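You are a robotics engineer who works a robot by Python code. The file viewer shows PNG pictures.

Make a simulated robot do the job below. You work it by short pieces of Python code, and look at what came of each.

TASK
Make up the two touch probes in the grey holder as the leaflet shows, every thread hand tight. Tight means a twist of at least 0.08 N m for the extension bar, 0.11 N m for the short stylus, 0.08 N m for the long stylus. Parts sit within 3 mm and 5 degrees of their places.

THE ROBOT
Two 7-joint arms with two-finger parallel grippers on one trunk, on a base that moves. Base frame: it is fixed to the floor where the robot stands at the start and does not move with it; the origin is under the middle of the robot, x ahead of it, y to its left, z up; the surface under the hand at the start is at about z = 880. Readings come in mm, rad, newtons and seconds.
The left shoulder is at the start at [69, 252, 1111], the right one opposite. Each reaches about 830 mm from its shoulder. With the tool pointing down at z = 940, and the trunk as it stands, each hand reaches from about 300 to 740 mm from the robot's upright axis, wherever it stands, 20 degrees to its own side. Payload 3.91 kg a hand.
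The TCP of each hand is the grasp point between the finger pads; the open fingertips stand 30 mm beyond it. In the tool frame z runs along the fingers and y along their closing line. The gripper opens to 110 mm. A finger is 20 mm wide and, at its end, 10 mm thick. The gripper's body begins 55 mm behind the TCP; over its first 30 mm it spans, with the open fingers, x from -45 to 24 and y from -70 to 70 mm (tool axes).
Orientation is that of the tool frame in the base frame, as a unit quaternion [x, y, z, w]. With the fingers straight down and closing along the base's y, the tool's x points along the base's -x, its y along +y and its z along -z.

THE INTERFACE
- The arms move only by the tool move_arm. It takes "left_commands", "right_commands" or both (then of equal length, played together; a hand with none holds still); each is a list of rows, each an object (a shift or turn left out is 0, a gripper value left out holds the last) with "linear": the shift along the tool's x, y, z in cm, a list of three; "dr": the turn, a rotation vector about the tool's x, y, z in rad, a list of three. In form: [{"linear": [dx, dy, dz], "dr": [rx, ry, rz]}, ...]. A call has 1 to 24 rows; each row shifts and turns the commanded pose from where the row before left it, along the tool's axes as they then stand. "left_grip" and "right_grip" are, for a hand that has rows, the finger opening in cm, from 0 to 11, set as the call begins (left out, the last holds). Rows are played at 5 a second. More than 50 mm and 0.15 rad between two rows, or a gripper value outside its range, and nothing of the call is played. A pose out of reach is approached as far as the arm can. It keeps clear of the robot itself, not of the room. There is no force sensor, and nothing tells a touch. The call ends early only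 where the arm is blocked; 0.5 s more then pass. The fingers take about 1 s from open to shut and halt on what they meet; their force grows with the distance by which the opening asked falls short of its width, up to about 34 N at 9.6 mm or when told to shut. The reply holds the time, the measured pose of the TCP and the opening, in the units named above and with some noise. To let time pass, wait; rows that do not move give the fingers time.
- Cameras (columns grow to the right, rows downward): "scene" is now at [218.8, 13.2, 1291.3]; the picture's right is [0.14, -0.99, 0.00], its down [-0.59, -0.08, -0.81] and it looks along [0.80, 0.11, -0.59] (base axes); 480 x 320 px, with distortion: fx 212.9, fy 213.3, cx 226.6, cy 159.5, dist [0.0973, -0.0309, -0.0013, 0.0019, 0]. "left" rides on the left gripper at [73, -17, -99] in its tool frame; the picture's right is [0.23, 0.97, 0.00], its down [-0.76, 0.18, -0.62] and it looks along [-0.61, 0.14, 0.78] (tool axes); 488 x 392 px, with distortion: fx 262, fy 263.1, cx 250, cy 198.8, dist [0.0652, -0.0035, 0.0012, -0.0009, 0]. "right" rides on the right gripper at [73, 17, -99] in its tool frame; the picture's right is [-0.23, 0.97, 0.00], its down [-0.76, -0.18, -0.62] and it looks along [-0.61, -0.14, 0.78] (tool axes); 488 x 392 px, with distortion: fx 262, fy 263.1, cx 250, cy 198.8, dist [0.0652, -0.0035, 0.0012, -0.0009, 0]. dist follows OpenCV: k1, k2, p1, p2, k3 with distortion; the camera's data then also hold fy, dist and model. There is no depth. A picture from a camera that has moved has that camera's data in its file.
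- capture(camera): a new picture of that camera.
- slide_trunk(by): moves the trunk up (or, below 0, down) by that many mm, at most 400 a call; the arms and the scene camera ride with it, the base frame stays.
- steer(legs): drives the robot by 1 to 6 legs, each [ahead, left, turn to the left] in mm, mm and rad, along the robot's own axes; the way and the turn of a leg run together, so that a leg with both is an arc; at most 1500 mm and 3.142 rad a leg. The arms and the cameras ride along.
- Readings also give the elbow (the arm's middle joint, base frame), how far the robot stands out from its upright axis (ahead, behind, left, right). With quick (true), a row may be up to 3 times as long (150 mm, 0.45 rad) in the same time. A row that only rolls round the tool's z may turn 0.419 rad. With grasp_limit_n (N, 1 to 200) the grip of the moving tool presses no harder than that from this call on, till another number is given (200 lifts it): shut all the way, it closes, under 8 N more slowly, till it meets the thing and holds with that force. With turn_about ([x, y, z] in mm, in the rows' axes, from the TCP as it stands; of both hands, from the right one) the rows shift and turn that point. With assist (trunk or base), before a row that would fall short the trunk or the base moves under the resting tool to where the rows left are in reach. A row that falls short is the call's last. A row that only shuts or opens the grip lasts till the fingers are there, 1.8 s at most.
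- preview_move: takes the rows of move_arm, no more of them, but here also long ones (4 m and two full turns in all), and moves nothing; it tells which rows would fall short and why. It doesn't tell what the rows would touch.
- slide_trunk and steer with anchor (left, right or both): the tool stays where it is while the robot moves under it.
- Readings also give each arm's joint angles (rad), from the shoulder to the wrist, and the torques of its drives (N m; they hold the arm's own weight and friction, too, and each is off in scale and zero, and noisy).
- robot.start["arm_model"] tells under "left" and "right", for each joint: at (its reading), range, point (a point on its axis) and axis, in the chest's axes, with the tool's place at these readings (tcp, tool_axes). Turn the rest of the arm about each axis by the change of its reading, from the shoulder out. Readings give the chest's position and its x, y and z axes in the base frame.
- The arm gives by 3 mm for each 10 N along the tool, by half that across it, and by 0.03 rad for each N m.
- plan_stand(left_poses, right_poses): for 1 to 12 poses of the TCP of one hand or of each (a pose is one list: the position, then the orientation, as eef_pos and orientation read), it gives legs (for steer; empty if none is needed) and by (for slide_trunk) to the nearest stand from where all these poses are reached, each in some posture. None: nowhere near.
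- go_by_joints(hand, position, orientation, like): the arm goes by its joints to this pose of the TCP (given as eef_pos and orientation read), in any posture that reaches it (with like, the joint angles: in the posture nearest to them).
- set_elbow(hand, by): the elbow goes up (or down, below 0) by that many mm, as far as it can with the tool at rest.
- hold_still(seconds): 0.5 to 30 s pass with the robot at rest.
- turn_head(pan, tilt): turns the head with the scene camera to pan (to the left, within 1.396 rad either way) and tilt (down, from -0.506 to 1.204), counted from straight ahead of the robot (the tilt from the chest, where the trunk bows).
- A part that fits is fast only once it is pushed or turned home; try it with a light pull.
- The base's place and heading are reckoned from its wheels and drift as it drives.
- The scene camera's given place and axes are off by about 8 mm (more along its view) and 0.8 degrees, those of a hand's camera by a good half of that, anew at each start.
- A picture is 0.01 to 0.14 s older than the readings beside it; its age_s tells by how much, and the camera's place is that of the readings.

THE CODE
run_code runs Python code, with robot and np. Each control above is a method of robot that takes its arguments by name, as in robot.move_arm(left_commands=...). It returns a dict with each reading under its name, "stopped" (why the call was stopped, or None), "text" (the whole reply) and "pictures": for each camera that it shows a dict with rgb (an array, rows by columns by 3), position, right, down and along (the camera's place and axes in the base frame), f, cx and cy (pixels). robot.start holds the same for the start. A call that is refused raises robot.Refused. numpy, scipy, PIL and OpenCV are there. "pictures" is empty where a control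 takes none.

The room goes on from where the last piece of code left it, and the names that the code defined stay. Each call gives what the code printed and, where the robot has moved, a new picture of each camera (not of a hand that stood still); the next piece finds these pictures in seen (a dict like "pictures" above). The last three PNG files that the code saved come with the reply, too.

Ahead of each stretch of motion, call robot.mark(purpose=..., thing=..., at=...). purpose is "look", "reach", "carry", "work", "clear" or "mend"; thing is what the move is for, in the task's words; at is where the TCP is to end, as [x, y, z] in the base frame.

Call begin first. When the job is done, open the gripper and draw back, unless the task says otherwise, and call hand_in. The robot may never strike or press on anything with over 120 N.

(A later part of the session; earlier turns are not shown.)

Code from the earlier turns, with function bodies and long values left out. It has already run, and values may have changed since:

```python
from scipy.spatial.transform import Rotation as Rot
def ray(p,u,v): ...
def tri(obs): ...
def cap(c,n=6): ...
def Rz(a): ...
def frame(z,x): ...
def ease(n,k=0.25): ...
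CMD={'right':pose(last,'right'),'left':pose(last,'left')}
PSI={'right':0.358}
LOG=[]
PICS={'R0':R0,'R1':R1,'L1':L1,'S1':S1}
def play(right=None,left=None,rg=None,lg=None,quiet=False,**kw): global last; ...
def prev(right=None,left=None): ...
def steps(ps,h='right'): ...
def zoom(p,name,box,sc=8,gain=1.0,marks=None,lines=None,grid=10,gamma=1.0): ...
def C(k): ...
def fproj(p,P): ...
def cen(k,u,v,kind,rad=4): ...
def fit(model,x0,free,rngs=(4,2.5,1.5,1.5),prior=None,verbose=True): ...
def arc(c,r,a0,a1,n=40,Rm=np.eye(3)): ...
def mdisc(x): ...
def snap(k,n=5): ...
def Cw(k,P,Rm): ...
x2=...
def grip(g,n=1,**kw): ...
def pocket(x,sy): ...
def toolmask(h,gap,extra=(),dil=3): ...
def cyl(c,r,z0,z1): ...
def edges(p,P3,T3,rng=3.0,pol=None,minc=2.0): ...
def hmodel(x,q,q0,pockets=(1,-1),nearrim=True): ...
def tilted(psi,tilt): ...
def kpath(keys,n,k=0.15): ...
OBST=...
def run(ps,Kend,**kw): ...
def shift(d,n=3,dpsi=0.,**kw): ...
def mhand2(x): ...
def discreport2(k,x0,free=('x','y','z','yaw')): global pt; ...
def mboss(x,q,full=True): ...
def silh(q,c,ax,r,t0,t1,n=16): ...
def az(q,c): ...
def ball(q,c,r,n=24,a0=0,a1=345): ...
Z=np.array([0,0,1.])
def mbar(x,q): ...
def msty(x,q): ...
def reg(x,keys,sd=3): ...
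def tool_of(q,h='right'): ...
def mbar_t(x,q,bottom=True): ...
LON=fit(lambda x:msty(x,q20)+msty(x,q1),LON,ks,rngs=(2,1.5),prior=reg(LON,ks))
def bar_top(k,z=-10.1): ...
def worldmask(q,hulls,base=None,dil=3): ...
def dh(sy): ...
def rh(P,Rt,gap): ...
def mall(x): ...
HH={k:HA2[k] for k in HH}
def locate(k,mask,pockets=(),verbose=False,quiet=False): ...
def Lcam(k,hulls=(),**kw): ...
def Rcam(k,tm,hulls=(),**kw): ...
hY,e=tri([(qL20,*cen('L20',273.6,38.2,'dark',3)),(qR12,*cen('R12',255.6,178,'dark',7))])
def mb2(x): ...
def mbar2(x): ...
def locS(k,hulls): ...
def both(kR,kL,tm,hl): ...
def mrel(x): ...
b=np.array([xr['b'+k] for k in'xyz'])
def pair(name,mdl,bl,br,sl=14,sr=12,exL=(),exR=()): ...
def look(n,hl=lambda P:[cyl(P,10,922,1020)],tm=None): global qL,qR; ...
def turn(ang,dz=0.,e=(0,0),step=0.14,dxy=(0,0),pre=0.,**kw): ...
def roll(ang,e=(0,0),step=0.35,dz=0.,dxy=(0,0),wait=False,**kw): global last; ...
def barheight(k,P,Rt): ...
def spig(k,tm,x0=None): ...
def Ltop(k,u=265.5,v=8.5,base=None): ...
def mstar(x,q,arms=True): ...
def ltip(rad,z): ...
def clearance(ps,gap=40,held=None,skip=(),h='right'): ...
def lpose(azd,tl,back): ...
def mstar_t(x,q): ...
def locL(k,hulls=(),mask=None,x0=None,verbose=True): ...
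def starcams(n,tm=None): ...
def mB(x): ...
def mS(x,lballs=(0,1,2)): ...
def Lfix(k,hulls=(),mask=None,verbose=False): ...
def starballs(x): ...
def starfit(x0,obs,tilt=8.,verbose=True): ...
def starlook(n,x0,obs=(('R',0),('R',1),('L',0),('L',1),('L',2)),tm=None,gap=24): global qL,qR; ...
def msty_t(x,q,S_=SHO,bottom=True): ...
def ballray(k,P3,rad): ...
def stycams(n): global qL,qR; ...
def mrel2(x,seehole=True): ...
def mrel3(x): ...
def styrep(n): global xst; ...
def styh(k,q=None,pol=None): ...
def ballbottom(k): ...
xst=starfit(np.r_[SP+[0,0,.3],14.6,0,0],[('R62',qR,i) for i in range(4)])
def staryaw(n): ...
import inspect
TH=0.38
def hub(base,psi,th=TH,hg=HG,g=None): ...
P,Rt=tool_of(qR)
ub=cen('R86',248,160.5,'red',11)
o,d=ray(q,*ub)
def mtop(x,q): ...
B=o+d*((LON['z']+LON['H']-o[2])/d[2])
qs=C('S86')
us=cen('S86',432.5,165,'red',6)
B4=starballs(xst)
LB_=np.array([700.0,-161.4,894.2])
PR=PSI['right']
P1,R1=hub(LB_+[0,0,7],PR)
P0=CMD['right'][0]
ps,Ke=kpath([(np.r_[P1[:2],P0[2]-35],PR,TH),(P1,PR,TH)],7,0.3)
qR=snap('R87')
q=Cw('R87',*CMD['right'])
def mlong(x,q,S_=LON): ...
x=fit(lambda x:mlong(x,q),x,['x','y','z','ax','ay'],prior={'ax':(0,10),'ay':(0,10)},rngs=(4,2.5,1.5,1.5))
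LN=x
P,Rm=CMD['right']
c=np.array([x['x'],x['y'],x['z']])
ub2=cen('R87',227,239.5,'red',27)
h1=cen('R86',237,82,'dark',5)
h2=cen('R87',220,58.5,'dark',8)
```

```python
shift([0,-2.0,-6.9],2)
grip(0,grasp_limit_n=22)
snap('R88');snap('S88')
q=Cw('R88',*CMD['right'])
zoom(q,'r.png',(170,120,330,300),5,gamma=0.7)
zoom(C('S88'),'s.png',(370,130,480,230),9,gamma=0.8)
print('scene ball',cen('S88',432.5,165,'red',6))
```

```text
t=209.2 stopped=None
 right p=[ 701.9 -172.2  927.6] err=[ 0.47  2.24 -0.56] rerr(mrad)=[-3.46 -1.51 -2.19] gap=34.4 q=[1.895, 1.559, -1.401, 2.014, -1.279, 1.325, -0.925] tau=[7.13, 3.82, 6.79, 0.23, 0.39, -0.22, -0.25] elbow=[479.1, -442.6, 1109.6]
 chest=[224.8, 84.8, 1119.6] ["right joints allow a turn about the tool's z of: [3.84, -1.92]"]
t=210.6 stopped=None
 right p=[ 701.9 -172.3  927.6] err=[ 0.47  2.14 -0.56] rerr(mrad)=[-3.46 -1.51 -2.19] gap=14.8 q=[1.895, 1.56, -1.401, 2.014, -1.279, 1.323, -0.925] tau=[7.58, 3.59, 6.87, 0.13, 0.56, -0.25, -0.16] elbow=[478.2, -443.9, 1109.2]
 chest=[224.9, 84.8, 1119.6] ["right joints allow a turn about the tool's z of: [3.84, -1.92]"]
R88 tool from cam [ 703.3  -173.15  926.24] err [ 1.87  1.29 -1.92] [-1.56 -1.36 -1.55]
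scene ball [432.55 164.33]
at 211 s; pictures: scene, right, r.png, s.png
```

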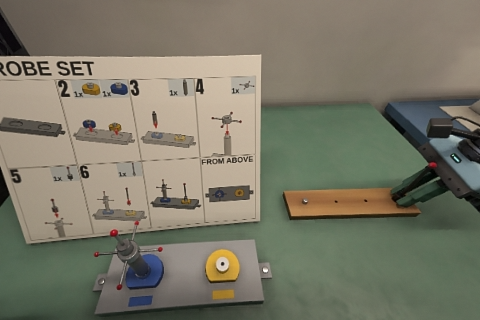

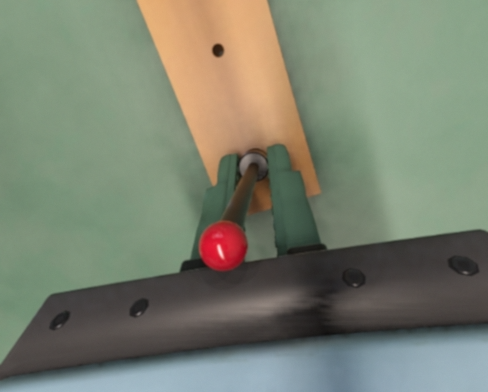

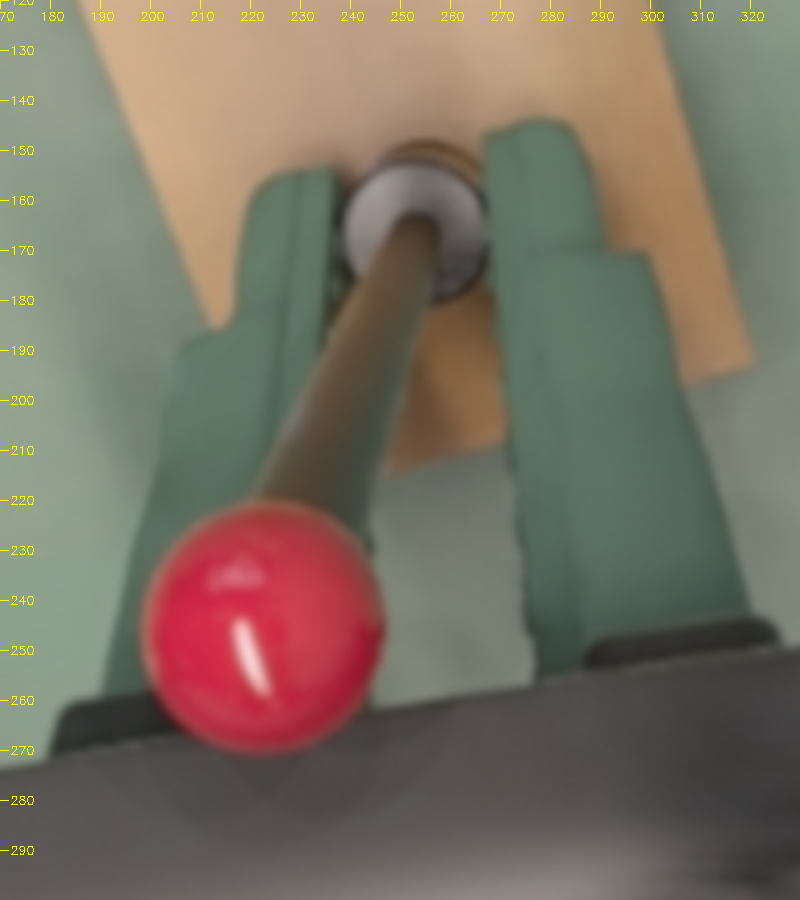

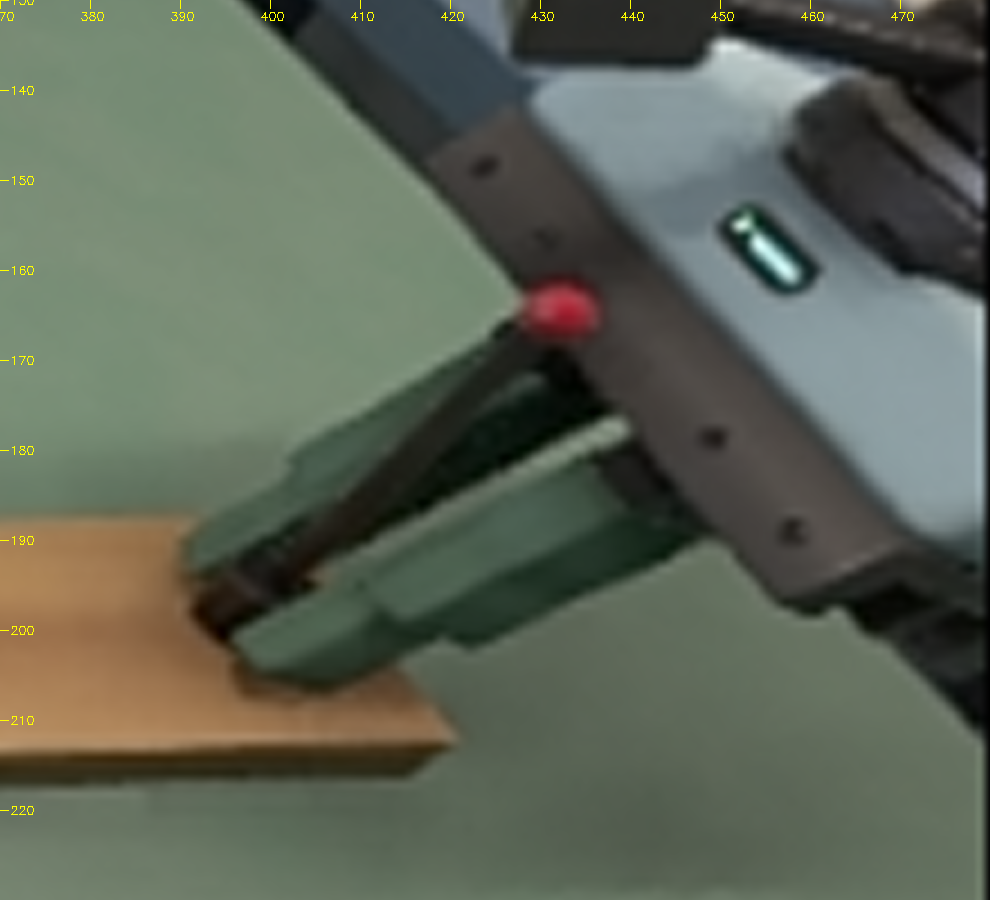

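```python
def inhand(k,x0,verbose=True,name=None):
    """stylus in a frame that is the tool's at psi=0, TCP at the origin"""
    q=Cw(k,np.zeros(3),tilted(0,TH));x=dict(x0)
    def m(x):
        ax=np.array([x['ax'],x['ay'],1000.]);ax/=np.linalg.norm(ax);c=np.array([x['x'],x['y'],x['z']]);a=az(q,c)
        return [(q,*s_,None) for s_ in silh(q,c,ax,LON['rs'],LON['h']+25,LON['H']-25)]+[(q,*arc(c,LON['r'],a-35,a+45,14),None),(q,*arc(c+ax*LON['h'],LON['r'],a-175,a-125,10),None),(q,*ball(q,c+ax*LON['H'],LON['rb'],40,0,351),None)]
    x=fit(m,x,['x','y','z','ax','ay'],prior={'ax':(0,25),'ay':(0,25)},rngs=(4,2.5,1.5,1.5),verbose=verbose)
    if name: zoom(q,name,(185,135,295,280),6,gamma=0.7,lines=[fproj(q,P) for q_,P,T,_ in m(x)])
    return x
c0=-(hub([0,0,0],0)[0]);print(c0)
IH=inhand('R88',dict(x=c0[0],y=0.,z=c0[2]+1.3,ax=0.,ay=0.),name='r.png')
PY=0.6
def hubx(base,psi,ih=None):
    ih=ih or IH;return np.array(base,float)-Rz(psi)@np.array([ih['x'],ih['y'],ih['z']]),tilted(psi,TH)
P0=CMD['right'][0].copy();Pe,Re=hubx(hY+[-1,0,19],PY)
keys=[(P0+[0,0,18],PR,TH),(P0+[-12,8,52],PR+0.12,TH),((600,-85,1010),-0.75,TH),((512,30,1012),0.05,TH),(Pe+[-6,-30,24],PY-0.12,TH),(Pe,PY,TH)]
ps,Ke=kpath(keys,22,0.15)
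print(steps(ps),clearance(ps,gap=16,skip=('long',),held=([-12,-8,-68],[42,8,44])),prev(ps))
print(np.array([p[0] for p in ps]).round())
```

```text
[-11.13  -0.   -33.86]
{'x': -11.4, 'y': 0.51, 'z': -31.86, 'ax': -5.94, 'ay': 1.44} n 83 med 0.3
(np.float64(28.4), np.float64(0.13)) {'leaf': (53, 'body', 21), 'Y': (9, 'held', 21), 'asm': (34, 'body', 21), 'forearm': 147} every row is in reach
[[ 701. -174.  936.]
 [ 701. -174.  950.]
 [ 695. -170.  971.]
 [ 684. -162.  985.]
 [ 668. -149.  994.]
 [ 648. -132. 1001.]
 [ 628. -113. 1006.]
 [ 609.  -94. 1009.]
 [ 592.  -77. 1010.]
 [ 576.  -60. 1011.]
 [ 559.  -43. 1011.]
 [ 543.  -26. 1012.]
 [ 530.   -8. 1012.]
 [ 519.   11. 1012.]
 [ 512.   32. 1012.]
 [ 507.   55. 1011.]
 [ 502.   81. 1008.]
 [ 499.  107. 1003.]
 [ 498.  130.  998.]
 [ 499.  147.  989.]
 [ 502.  157.  979.]
 [ 504.  163.  973.]]
at 211 s; pictures: scene, r.png
```

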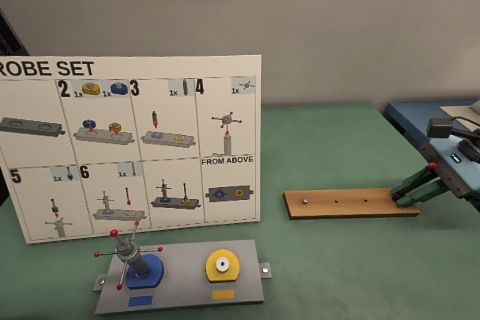

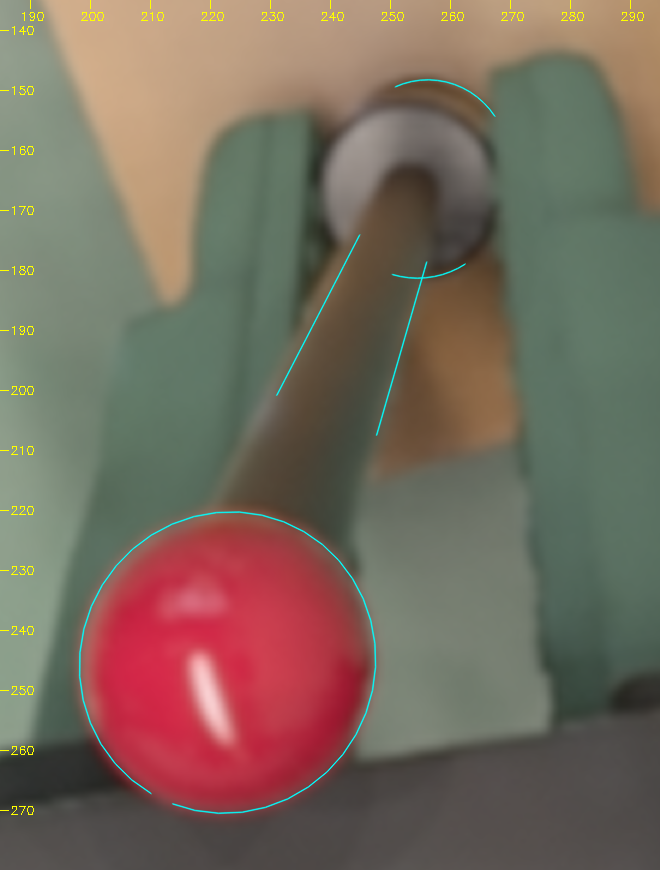

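```python
robot.mark(purpose='carry',thing='long stylus',at=[float(v) for v in hubx(hY+[0,0,3],PY)[0]])
run(ps,Ke)
OBST.pop('long')
snap('R89');snap('S89');snap('L89')
IH=inhand('R89',IH)
zoom(C('R89'),'r.png',(170,90,330,280),5,gamma=0.7)
zoom(C('S89'),'s.png',(170,190,280,300),9,gamma=0.8)
zoom(C('L89'),'l.png',(185,15,265,100),11,gamma=0.8)
```

```text
t=215.5 stopped=None
 right p=[504.1 162.7 972.8] err=[ 0.24 -0.2   0.11] rerr(mrad)=[-1.03  0.53 -2.75] gap=14.8 q=[2.08, 0.279, -1.468, 1.901, -1.15, 1.728, -1.707] tau=[15.99, 0.7, 7.27, -0.87, 0.61, 0.04, -0.14] elbow=[658.3, -89.6, 1120.3]
 chest=[225.1, 85.7, 1122.4] ["right joints allow a turn about the tool's z of: [5.236, -1.396]"]
R89 tool from cam [505.12 162.92 973.08] err [1.27 0.02 0.39] [ 0.09  0.79 -3.55]
L89 tool from cam [ 370.28  406.72 1022.69] err [ 0.18 -0.46 -0.38] [-4.34  0.41 -3.78]
{'x': -11.52, 'y': 0.42, 'z': -33.06, 'ax': 1.78, 'ay': -3.1} n 81 med 0.24
at 215 s; pictures: scene, right, r.png, s.png, l.png
```

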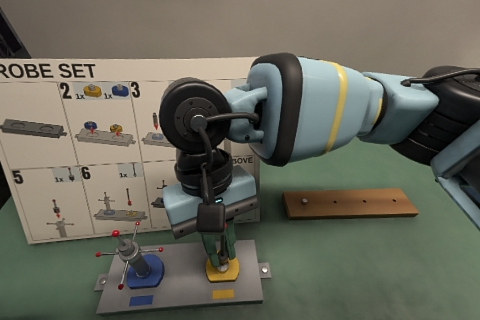

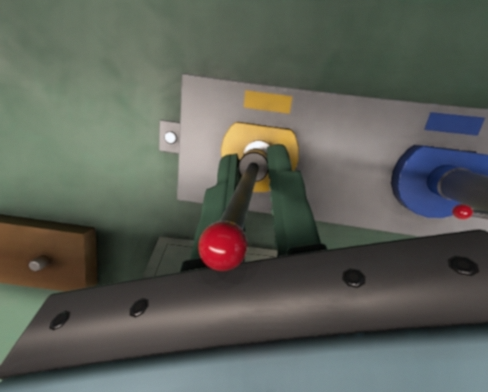

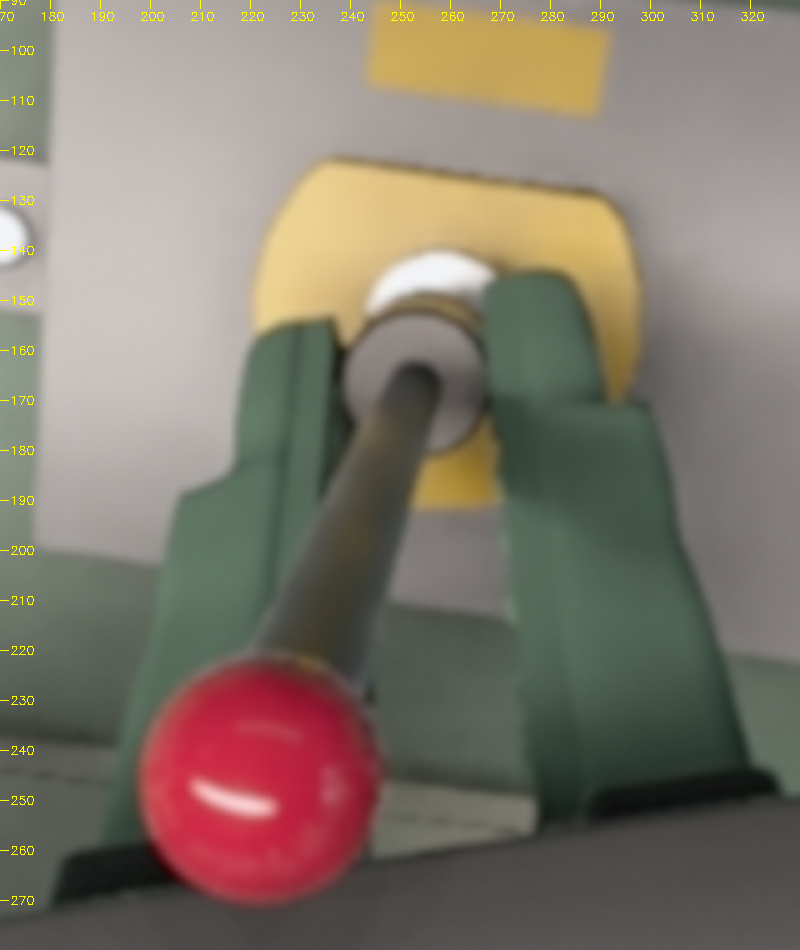

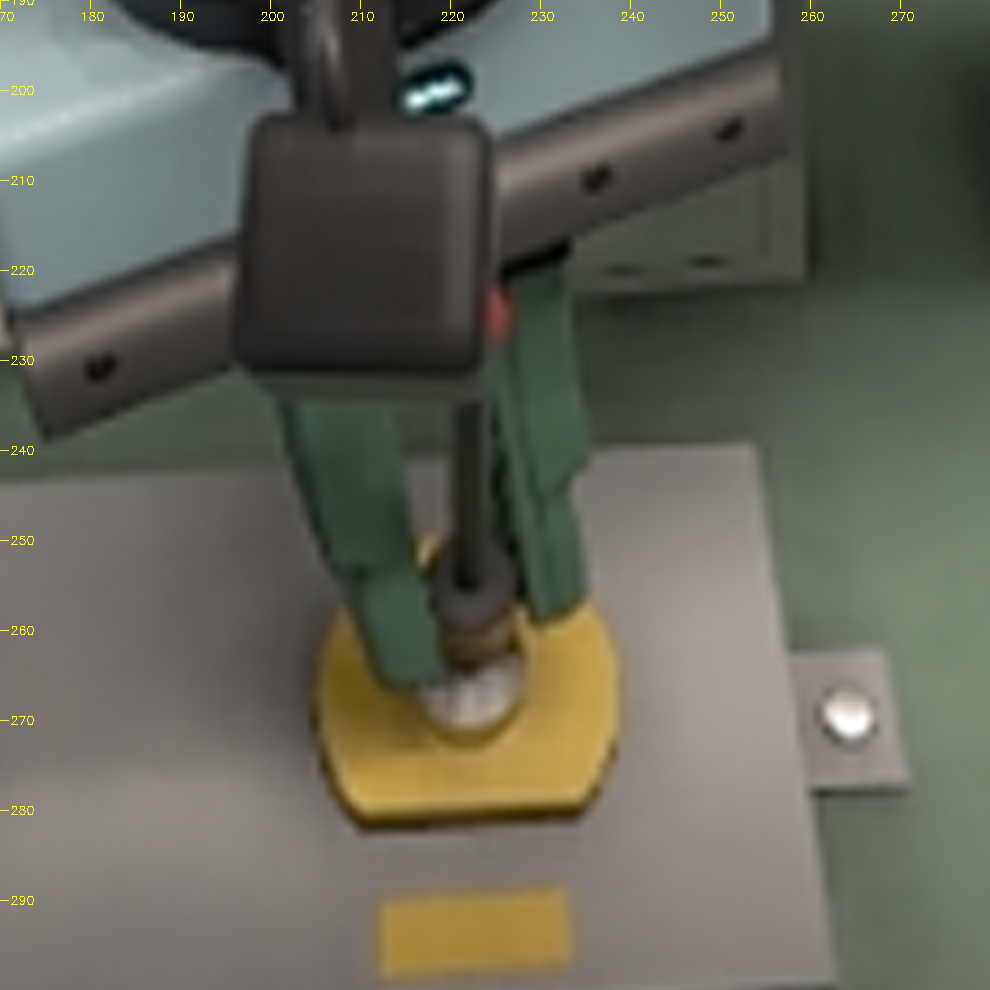

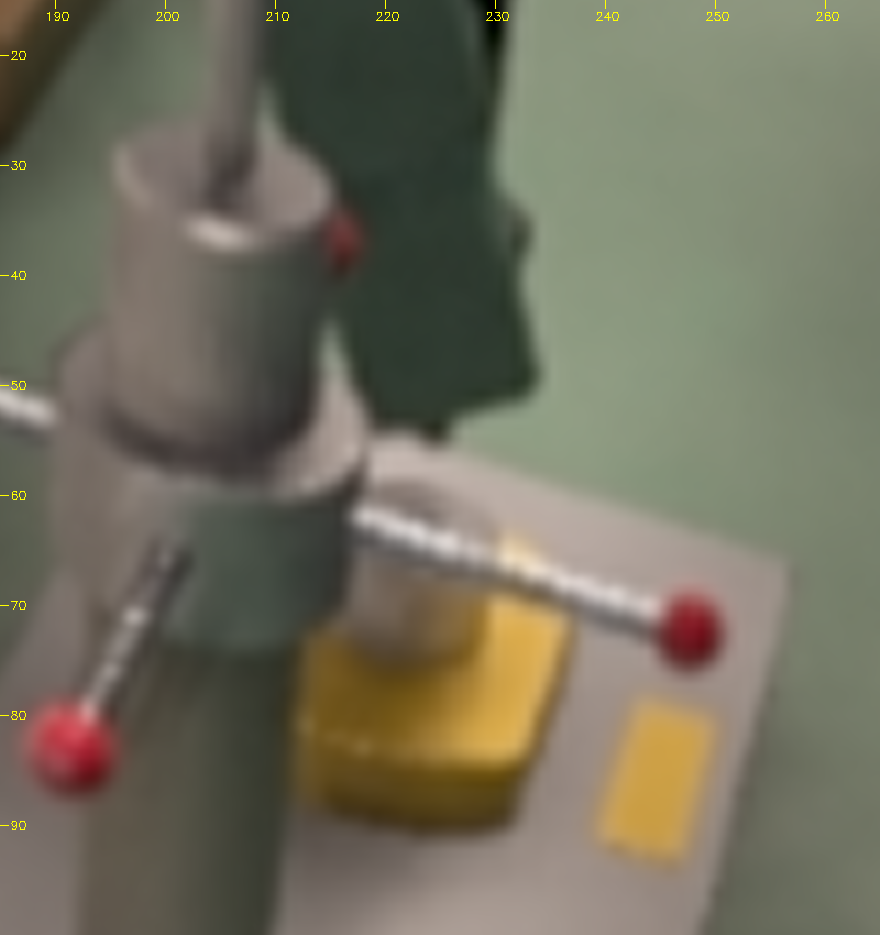

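```python
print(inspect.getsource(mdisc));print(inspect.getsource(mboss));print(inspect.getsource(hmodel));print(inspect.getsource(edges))
def stymask(ih):
    Rm=tilted(0,TH);c=np.array([ih['x'],ih['y'],ih['z']])
    return [cyl(c,8,c[2],c[2]+17)@Rm,cyl(c,3,c[2],c[2]+100)@Rm,cyl(c,5.2,c[2]+100,c[2]+110)@Rm]
mk=toolmask('right',15,stymask(IH),2)
q0=C('R89');mk2=worldmask(q0,[cyl(b,11,922,1046),cyl(b,42,985,993)],mk,3)
P,Rt=locate('R89',mk2,verbose=True)
q=Cw('R89',P,Rt);q['mask']=mk
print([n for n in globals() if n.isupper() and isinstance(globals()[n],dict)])
zoom(q,'r.png',(205,110,315,200),9,gamma=0.8,lines=[fproj(q,arc(hY,10.2,0,360,60)[0]),fproj(q,arc(hY,2.5,0,360,60)[0])])
cb=P+Rt@(tilted(0,TH).T@np.array([IH['x'],IH['y'],IH['z']]));print('base',cb,cb-hY,'axis',Rt@(tilted(0,TH).T@np.array([IH['ax'],IH['ay'],1000])))
```

```text
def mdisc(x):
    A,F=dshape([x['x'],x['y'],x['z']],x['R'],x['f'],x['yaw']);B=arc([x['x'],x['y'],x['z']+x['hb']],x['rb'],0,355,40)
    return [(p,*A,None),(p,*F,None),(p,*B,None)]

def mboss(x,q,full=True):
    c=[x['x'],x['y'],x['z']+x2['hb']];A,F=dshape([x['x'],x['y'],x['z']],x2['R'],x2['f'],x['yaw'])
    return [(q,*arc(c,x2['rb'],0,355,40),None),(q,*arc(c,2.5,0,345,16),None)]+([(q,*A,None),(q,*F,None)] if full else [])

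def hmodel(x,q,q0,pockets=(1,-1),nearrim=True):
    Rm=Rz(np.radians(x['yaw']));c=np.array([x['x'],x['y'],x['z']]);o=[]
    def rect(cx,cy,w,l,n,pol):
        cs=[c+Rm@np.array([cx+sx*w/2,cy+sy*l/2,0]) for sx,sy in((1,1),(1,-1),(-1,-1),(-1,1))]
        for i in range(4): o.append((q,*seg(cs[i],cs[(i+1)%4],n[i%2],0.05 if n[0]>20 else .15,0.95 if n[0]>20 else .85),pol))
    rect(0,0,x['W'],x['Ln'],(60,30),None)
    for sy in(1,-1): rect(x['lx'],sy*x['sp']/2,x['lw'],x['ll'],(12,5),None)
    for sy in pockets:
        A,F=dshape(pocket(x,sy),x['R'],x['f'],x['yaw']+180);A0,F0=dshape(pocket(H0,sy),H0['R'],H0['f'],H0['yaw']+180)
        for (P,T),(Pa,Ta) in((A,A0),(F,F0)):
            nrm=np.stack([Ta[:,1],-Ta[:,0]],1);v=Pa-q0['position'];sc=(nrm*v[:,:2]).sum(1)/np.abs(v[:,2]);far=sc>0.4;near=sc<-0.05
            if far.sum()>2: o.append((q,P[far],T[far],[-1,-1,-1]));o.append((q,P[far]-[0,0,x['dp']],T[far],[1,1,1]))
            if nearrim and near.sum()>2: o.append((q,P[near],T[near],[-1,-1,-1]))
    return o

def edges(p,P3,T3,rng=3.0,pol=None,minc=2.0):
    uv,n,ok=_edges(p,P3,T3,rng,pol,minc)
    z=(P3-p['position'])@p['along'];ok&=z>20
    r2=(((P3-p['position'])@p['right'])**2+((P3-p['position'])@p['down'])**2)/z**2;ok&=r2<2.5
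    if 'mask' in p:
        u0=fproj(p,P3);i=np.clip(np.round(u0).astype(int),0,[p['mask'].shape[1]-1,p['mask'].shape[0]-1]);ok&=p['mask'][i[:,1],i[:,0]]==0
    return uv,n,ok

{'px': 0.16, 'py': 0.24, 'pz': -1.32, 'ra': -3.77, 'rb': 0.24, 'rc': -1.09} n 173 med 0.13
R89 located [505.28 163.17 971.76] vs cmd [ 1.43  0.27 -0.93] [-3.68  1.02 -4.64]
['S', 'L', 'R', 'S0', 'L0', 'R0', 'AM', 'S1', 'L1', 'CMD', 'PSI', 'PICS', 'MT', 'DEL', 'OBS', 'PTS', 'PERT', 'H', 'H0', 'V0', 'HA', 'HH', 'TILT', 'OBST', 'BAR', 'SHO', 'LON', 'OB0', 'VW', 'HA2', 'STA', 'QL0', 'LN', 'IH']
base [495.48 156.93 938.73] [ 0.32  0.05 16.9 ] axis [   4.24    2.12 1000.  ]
at 215 s; pictures: r.png
```

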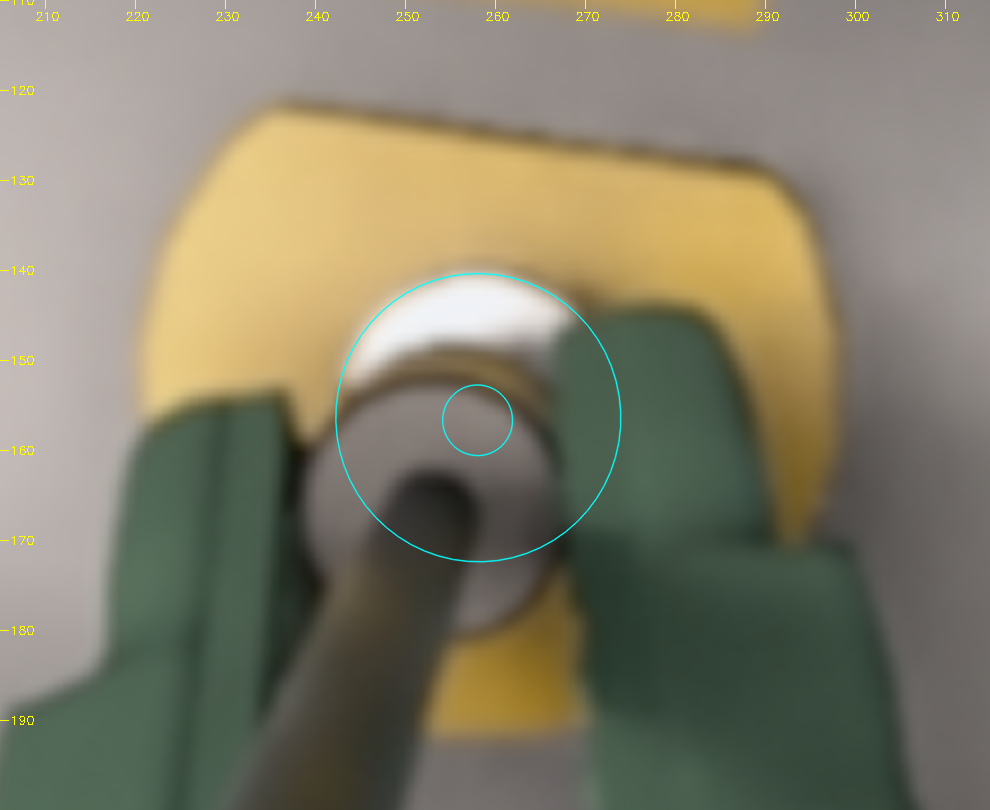

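```python
def lookY(n,show=True,gap=15,upd=True):
    global IH,q,P,Rt,yb
    k='R%d'%n;PICS[k]=cap('right',6)
    ih=inhand(k,IH,verbose=False)
    if upd: IH=ih
    mk=toolmask('right',gap,stymask(ih),2);q0=C(k);mk2=worldmask(q0,[cyl(b,11,922,1046),cyl(b,42,985,993)],mk,3)
    P,Rt=locate(k,mk2);q=Cw(k,P,Rt);q['mask']=mk
    yb=dict(x=hY[0],y=hY[1],z=hY[2]-x2['hb'],yaw=HH['yaw']+180)
    yb=fit(lambda x:[m_ for i,m_ in enumerate(mboss(x,q)) if i!=1],yb,['x','y'],rngs=(2,1.5),verbose=False)
    M=Rt@tilted(0,TH).T;cb=P+M@np.array([ih['x'],ih['y'],ih['z']]);ax=M@np.array([ih['ax'],ih['ay'],1000])/1000
    print(' inhand',np.array([ih[k_] for k_ in('x','y','z','ax','ay')]),'disc',np.array([yb['x'],yb['y']])-hY[:2],'base-hole',cb-[yb['x'],yb['y'],hY[2]],'lean',ax[:2]*1000)
    if show: zoom(q,'r.png',(205,105,315,205),9,gamma=0.8,lines=[fproj(q,m_[1]) for i,m_ in enumerate(mboss(yb,q)) if i!=1]+[fproj(q,arc(cb+ax*LON['h'],LON['r'],0,360,60)[0]),fproj(q,arc(cb,LON['r'],az(q,cb)-60,az(q,cb)+60,20)[0])])
    return cb-[yb['x'],yb['y'],hY[2]]
d=lookY(89,False)
shift([-d[0],-d[1],-(d[2]-9.0)],3)
d=lookY(90);snap('S90');snap('L90')
zoom(C('S90'),'s.png',(195,235,250,290),16,gamma=0.8)
zoom(C('L90'),'l.png',(205,35,250,85),16,gamma=0.7)
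```

```text
R89 located [505.29 163.2  971.79] vs cmd [ 1.43  0.3  -0.9 ] [-4.07  1.06 -4.49]
 inhand [-11.49   0.45 -33.18   2.18  -3.76] disc [0.48 0.06] base-hole [-0.15  0.06 16.81] lean [4.98 2.18]
t=216.6 stopped=None
 right p=[505.  163.  964.1] err=[ 1.    0.16 -0.77] rerr(mrad)=[-1.03  0.53 -2.75] gap=14.8 q=[2.066, 0.279, -1.478, 1.904, -1.168, 1.719, -1.71] tau=[16.08, 0.83, 7.03, -0.27, 0.59, -0.01, -0.18] elbow=[656.2, -89.9, 1114.1]
 chest=[225.1, 85.8, 1122.4] ["right joints allow a turn about the tool's z of: [5.236, -1.396]"]
R90 located [505.37 163.25 963.55] vs cmd [ 1.36  0.4  -1.33] [-2.18  3.07 -5.67]
 inhand [-11.56   0.47 -33.13   2.64  -3.89] disc [0.48 0.05] base-hole [-0.21  0.16  8.62] lean [7.44 0.43]
L90 tool from cam [ 370.29  406.9  1022.61] err [ 0.18 -0.28 -0.46] [-4.58  0.57 -3.5 ]
at 217 s; pictures: scene, right, r.png, s.png, l.png
```

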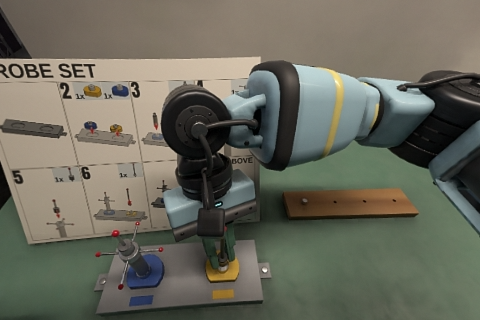

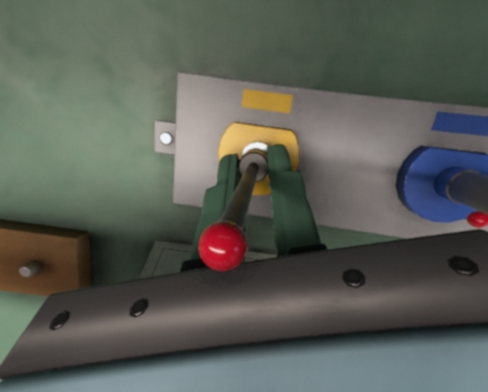

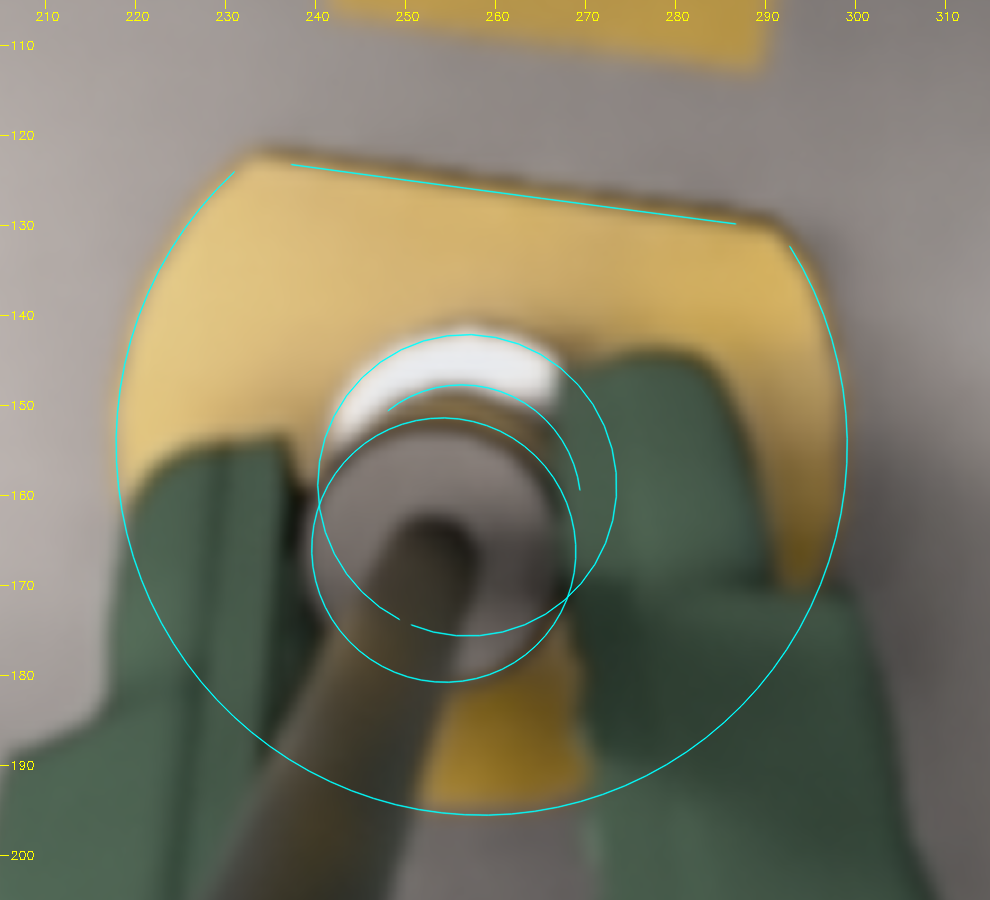

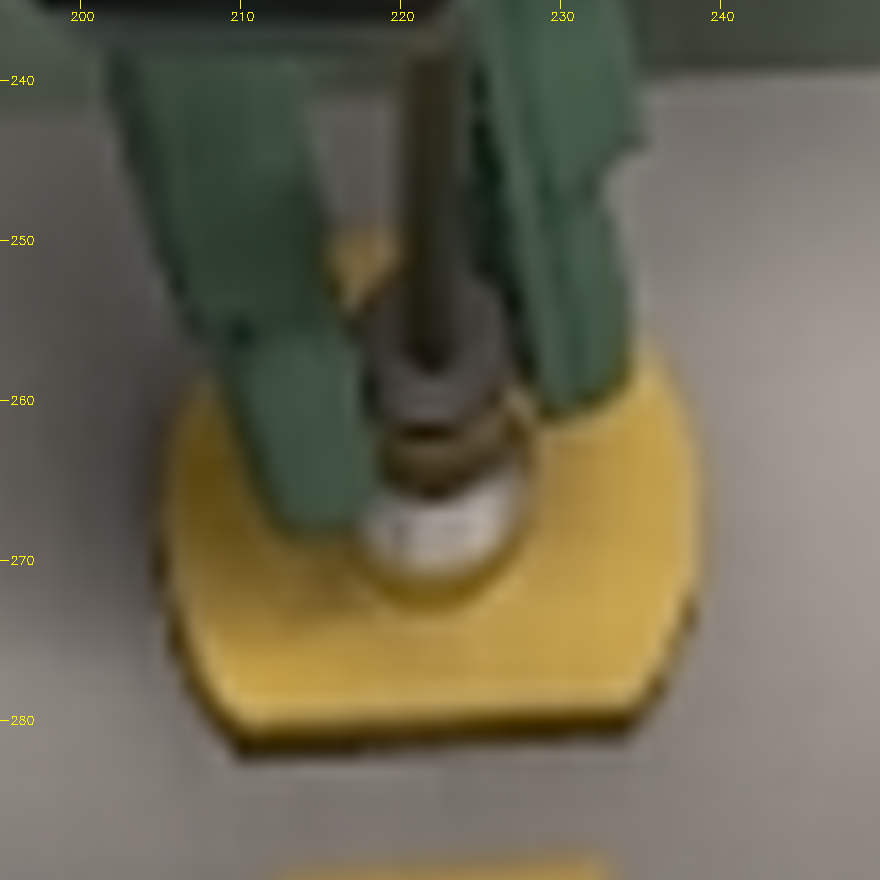

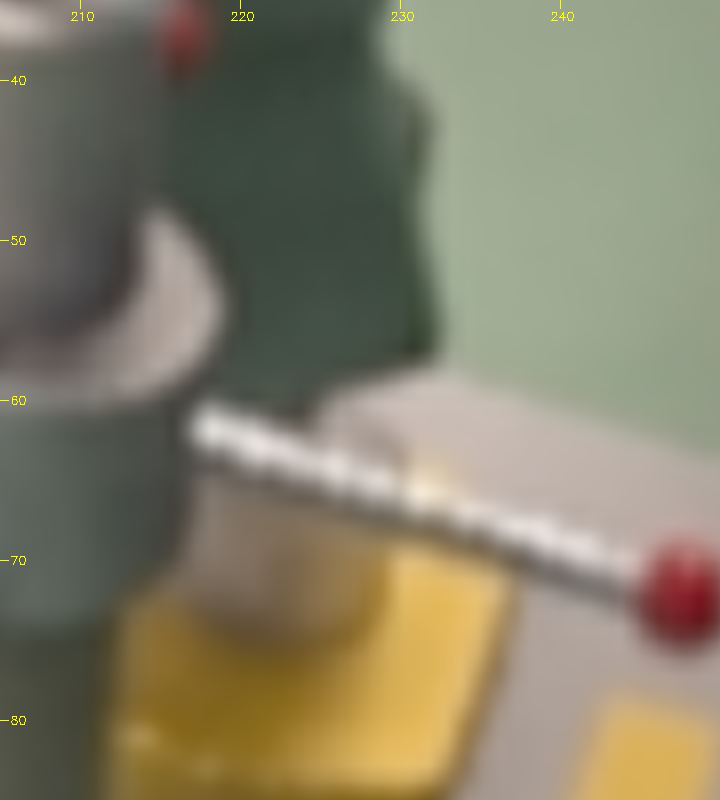

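```python
IH['y']=0.05;IH['ay']=0.
shift([0,0.1,-6.5],3)
d=lookY(91,upd=False);snap('S91');snap('L91')
zoom(C('S91'),'s.png',(195,235,250,290),16,gamma=0.8)
zoom(C('L91'),'l.png',(205,35,250,85),16,gamma=0.7)
```

```text
t=217.5 stopped=None
 right p=[504.7 163.9 958.9] err=[0.7  0.96 0.53] rerr(mrad)=[ 0.85  1.11 -3.11] gap=14.8 q=[2.056, 0.281, -1.485, 1.902, -1.18, 1.714, -1.716] tau=[15.79, 1.54, 6.68, -0.58, 0.32, 0.32, -0.22] elbow=[657.0, -90.3, 1107.7]
 chest=[225.0, 85.9, 1122.4] ["right joints allow a turn about the tool's z of: [5.411, -1.396]"]
R91 located [505.68 163.85 957.87] vs cmd [ 1.68  0.9  -0.51] [-4.09  5.59 -5.56]
 inhand [-11.56   0.31 -32.41  -1.49  -0.2 ] disc [0.9 0.3] base-hole [-0.31  0.32  3.7 ] lean [4.48 3.07]
L91 tool from cam [ 370.19  406.99 1022.61] err [ 0.09 -0.19 -0.45] [-4.65  0.43 -3.56]
at 217 s; pictures: scene, right, r.png, s.png, l.png
```

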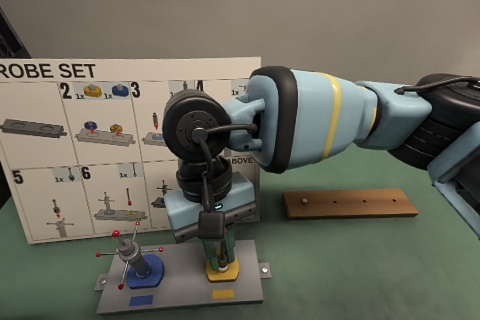

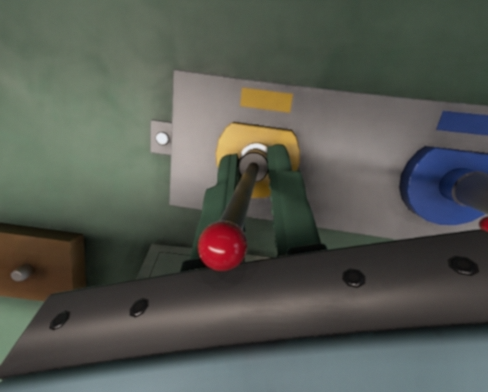

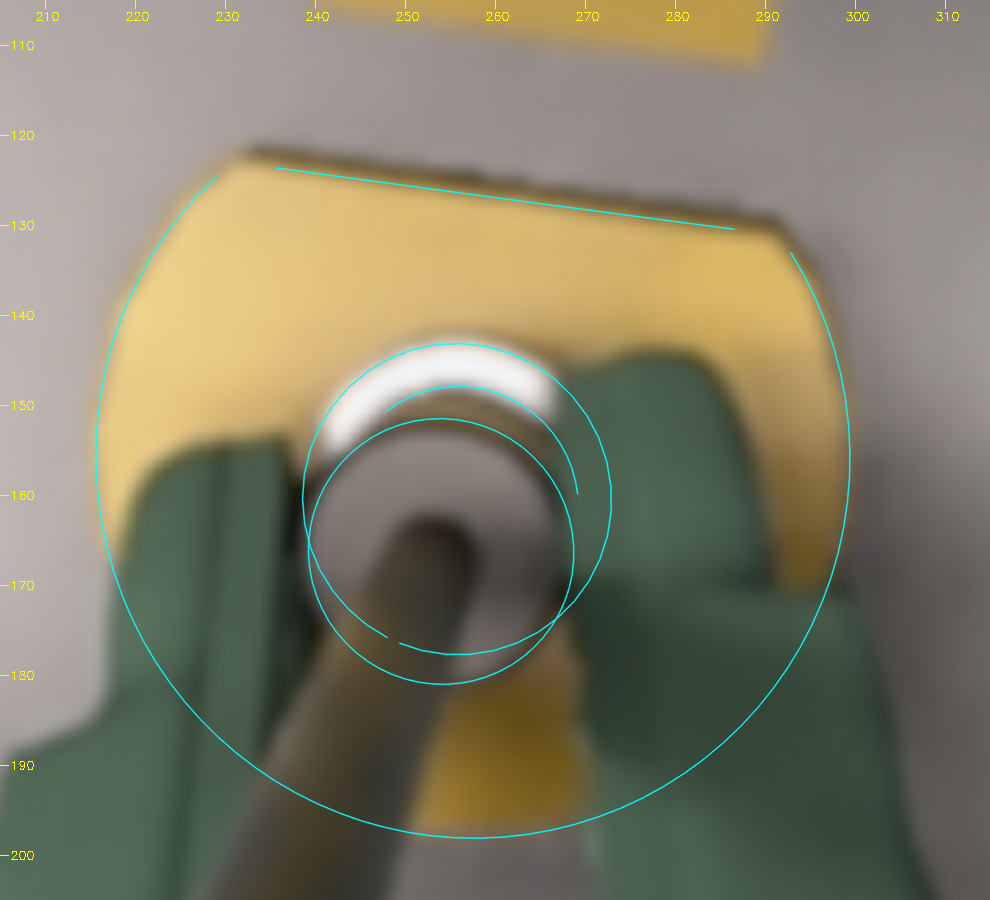

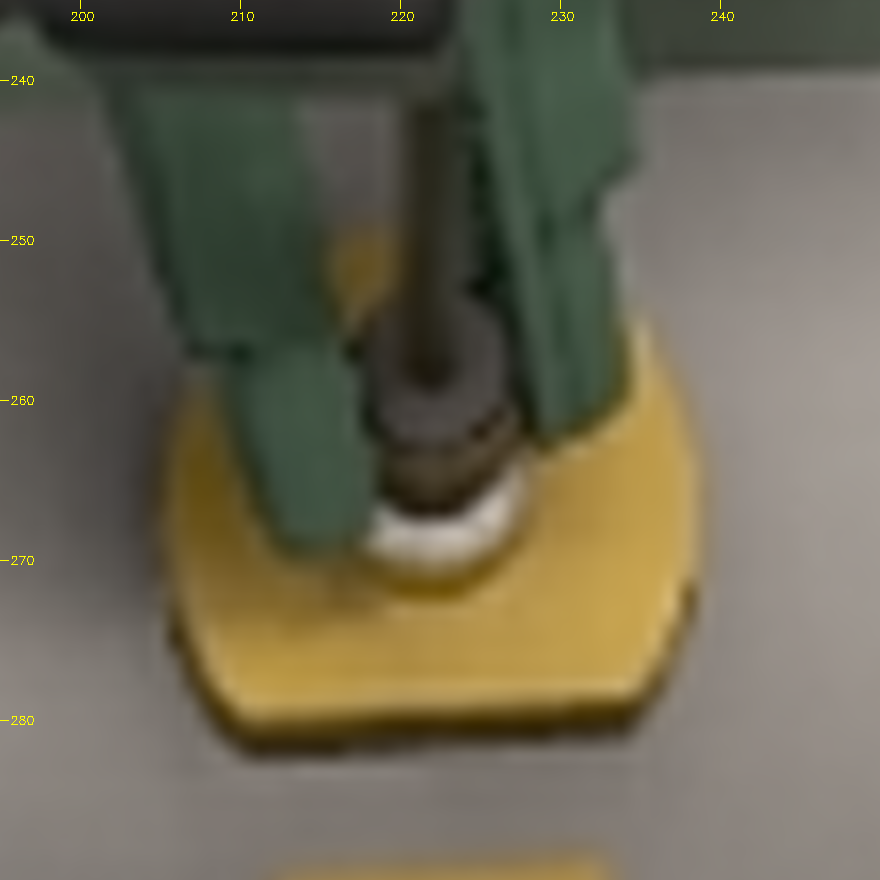

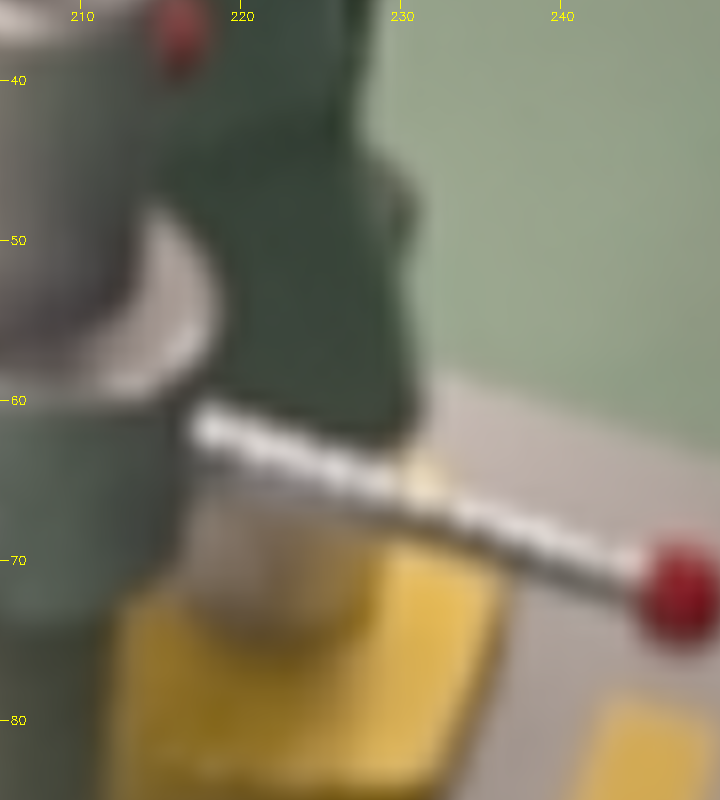

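```python
print('pocket',pocket(HH,-1))
E=np.array([-11.55,0.05,0.])
AX=CMD['right'][0]+Rz(PSI['right'])@E;print('axis point (cmd frame, TCP height)',AX)
def cone(psi1,A1,n,k=0.12,corr=None,**kw):
    """lean kept, turn about the upright axis; the axis point goes from where it is to A1"""
    p0=PSI['right'];A0=CMD['right'][0]+Rz(p0)@E;ts=ease(n,k) if k else np.arange(1,n+1)/n
    ps=[(A0+(np.array(A1,float)-A0)*t-Rz(p0+(psi1-p0)*t)@E,tilted(p0+(psi1-p0)*t,TH)) for t in ts]
    t=prev(ps)
    if t!='every row is in reach': print('PREVIEW',t);raise RuntimeError(t)
    print('steps',steps(ps));r=play(ps,**kw);PSI['right']=psi1;return r
robot.mark(purpose='work',thing='long stylus',at=[float(v) for v in AX-Rz(-3.25)@E])
TURN=0.
cone(-1.3,AX+[-0.5,-0.3,-0.3],15);TURN+=1.9
d=lookY(92,upd=False);snap('S92');snap('L92')
zoom(C('L92'),'l.png',(195,15,260,95),11,gamma=0.7)
```

```text
pocket [495.49 157.23 899.57]
axis point (cmd frame, TCP height) [494.44 156.46 958.37]
steps (np.float64(1.7), np.float64(0.14))
t=221.0 stopped=None
 right p=[497.7 146.3 959.3] err=[0.71 1.28 1.23] rerr(mrad)=[ 4.59  0.95 -2.14] gap=14.8 q=[2.147, 0.602, -1.557, 2.389, -1.611, 1.199, 0.33] tau=[12.78, 0.56, 4.7, -0.07, 0.2, -0.12, -0.06] elbow=[658.2, -198.9, 1131.7]
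 chest=[225.1, 85.8, 1122.0] ["right joints allow a turn about the tool's z of: [2.618, -3.316]"]
R92 located [498.68 146.2  957.55] vs cmd [ 1.69  1.18 -0.52] [ 5.28 -0.06 -3.61]
 inhand [-11.35   0.24 -31.53  -9.69   4.22] disc [0.29 0.21] base-hole [0.47 0.29 4.25] lean [1.44 5.19]
L92 tool from cam [ 370.19  406.9  1022.71] err [ 0.09 -0.28 -0.36] [-4.58  0.45 -3.56]
at 221 s; pictures: scene, right, r.png, l.png
```

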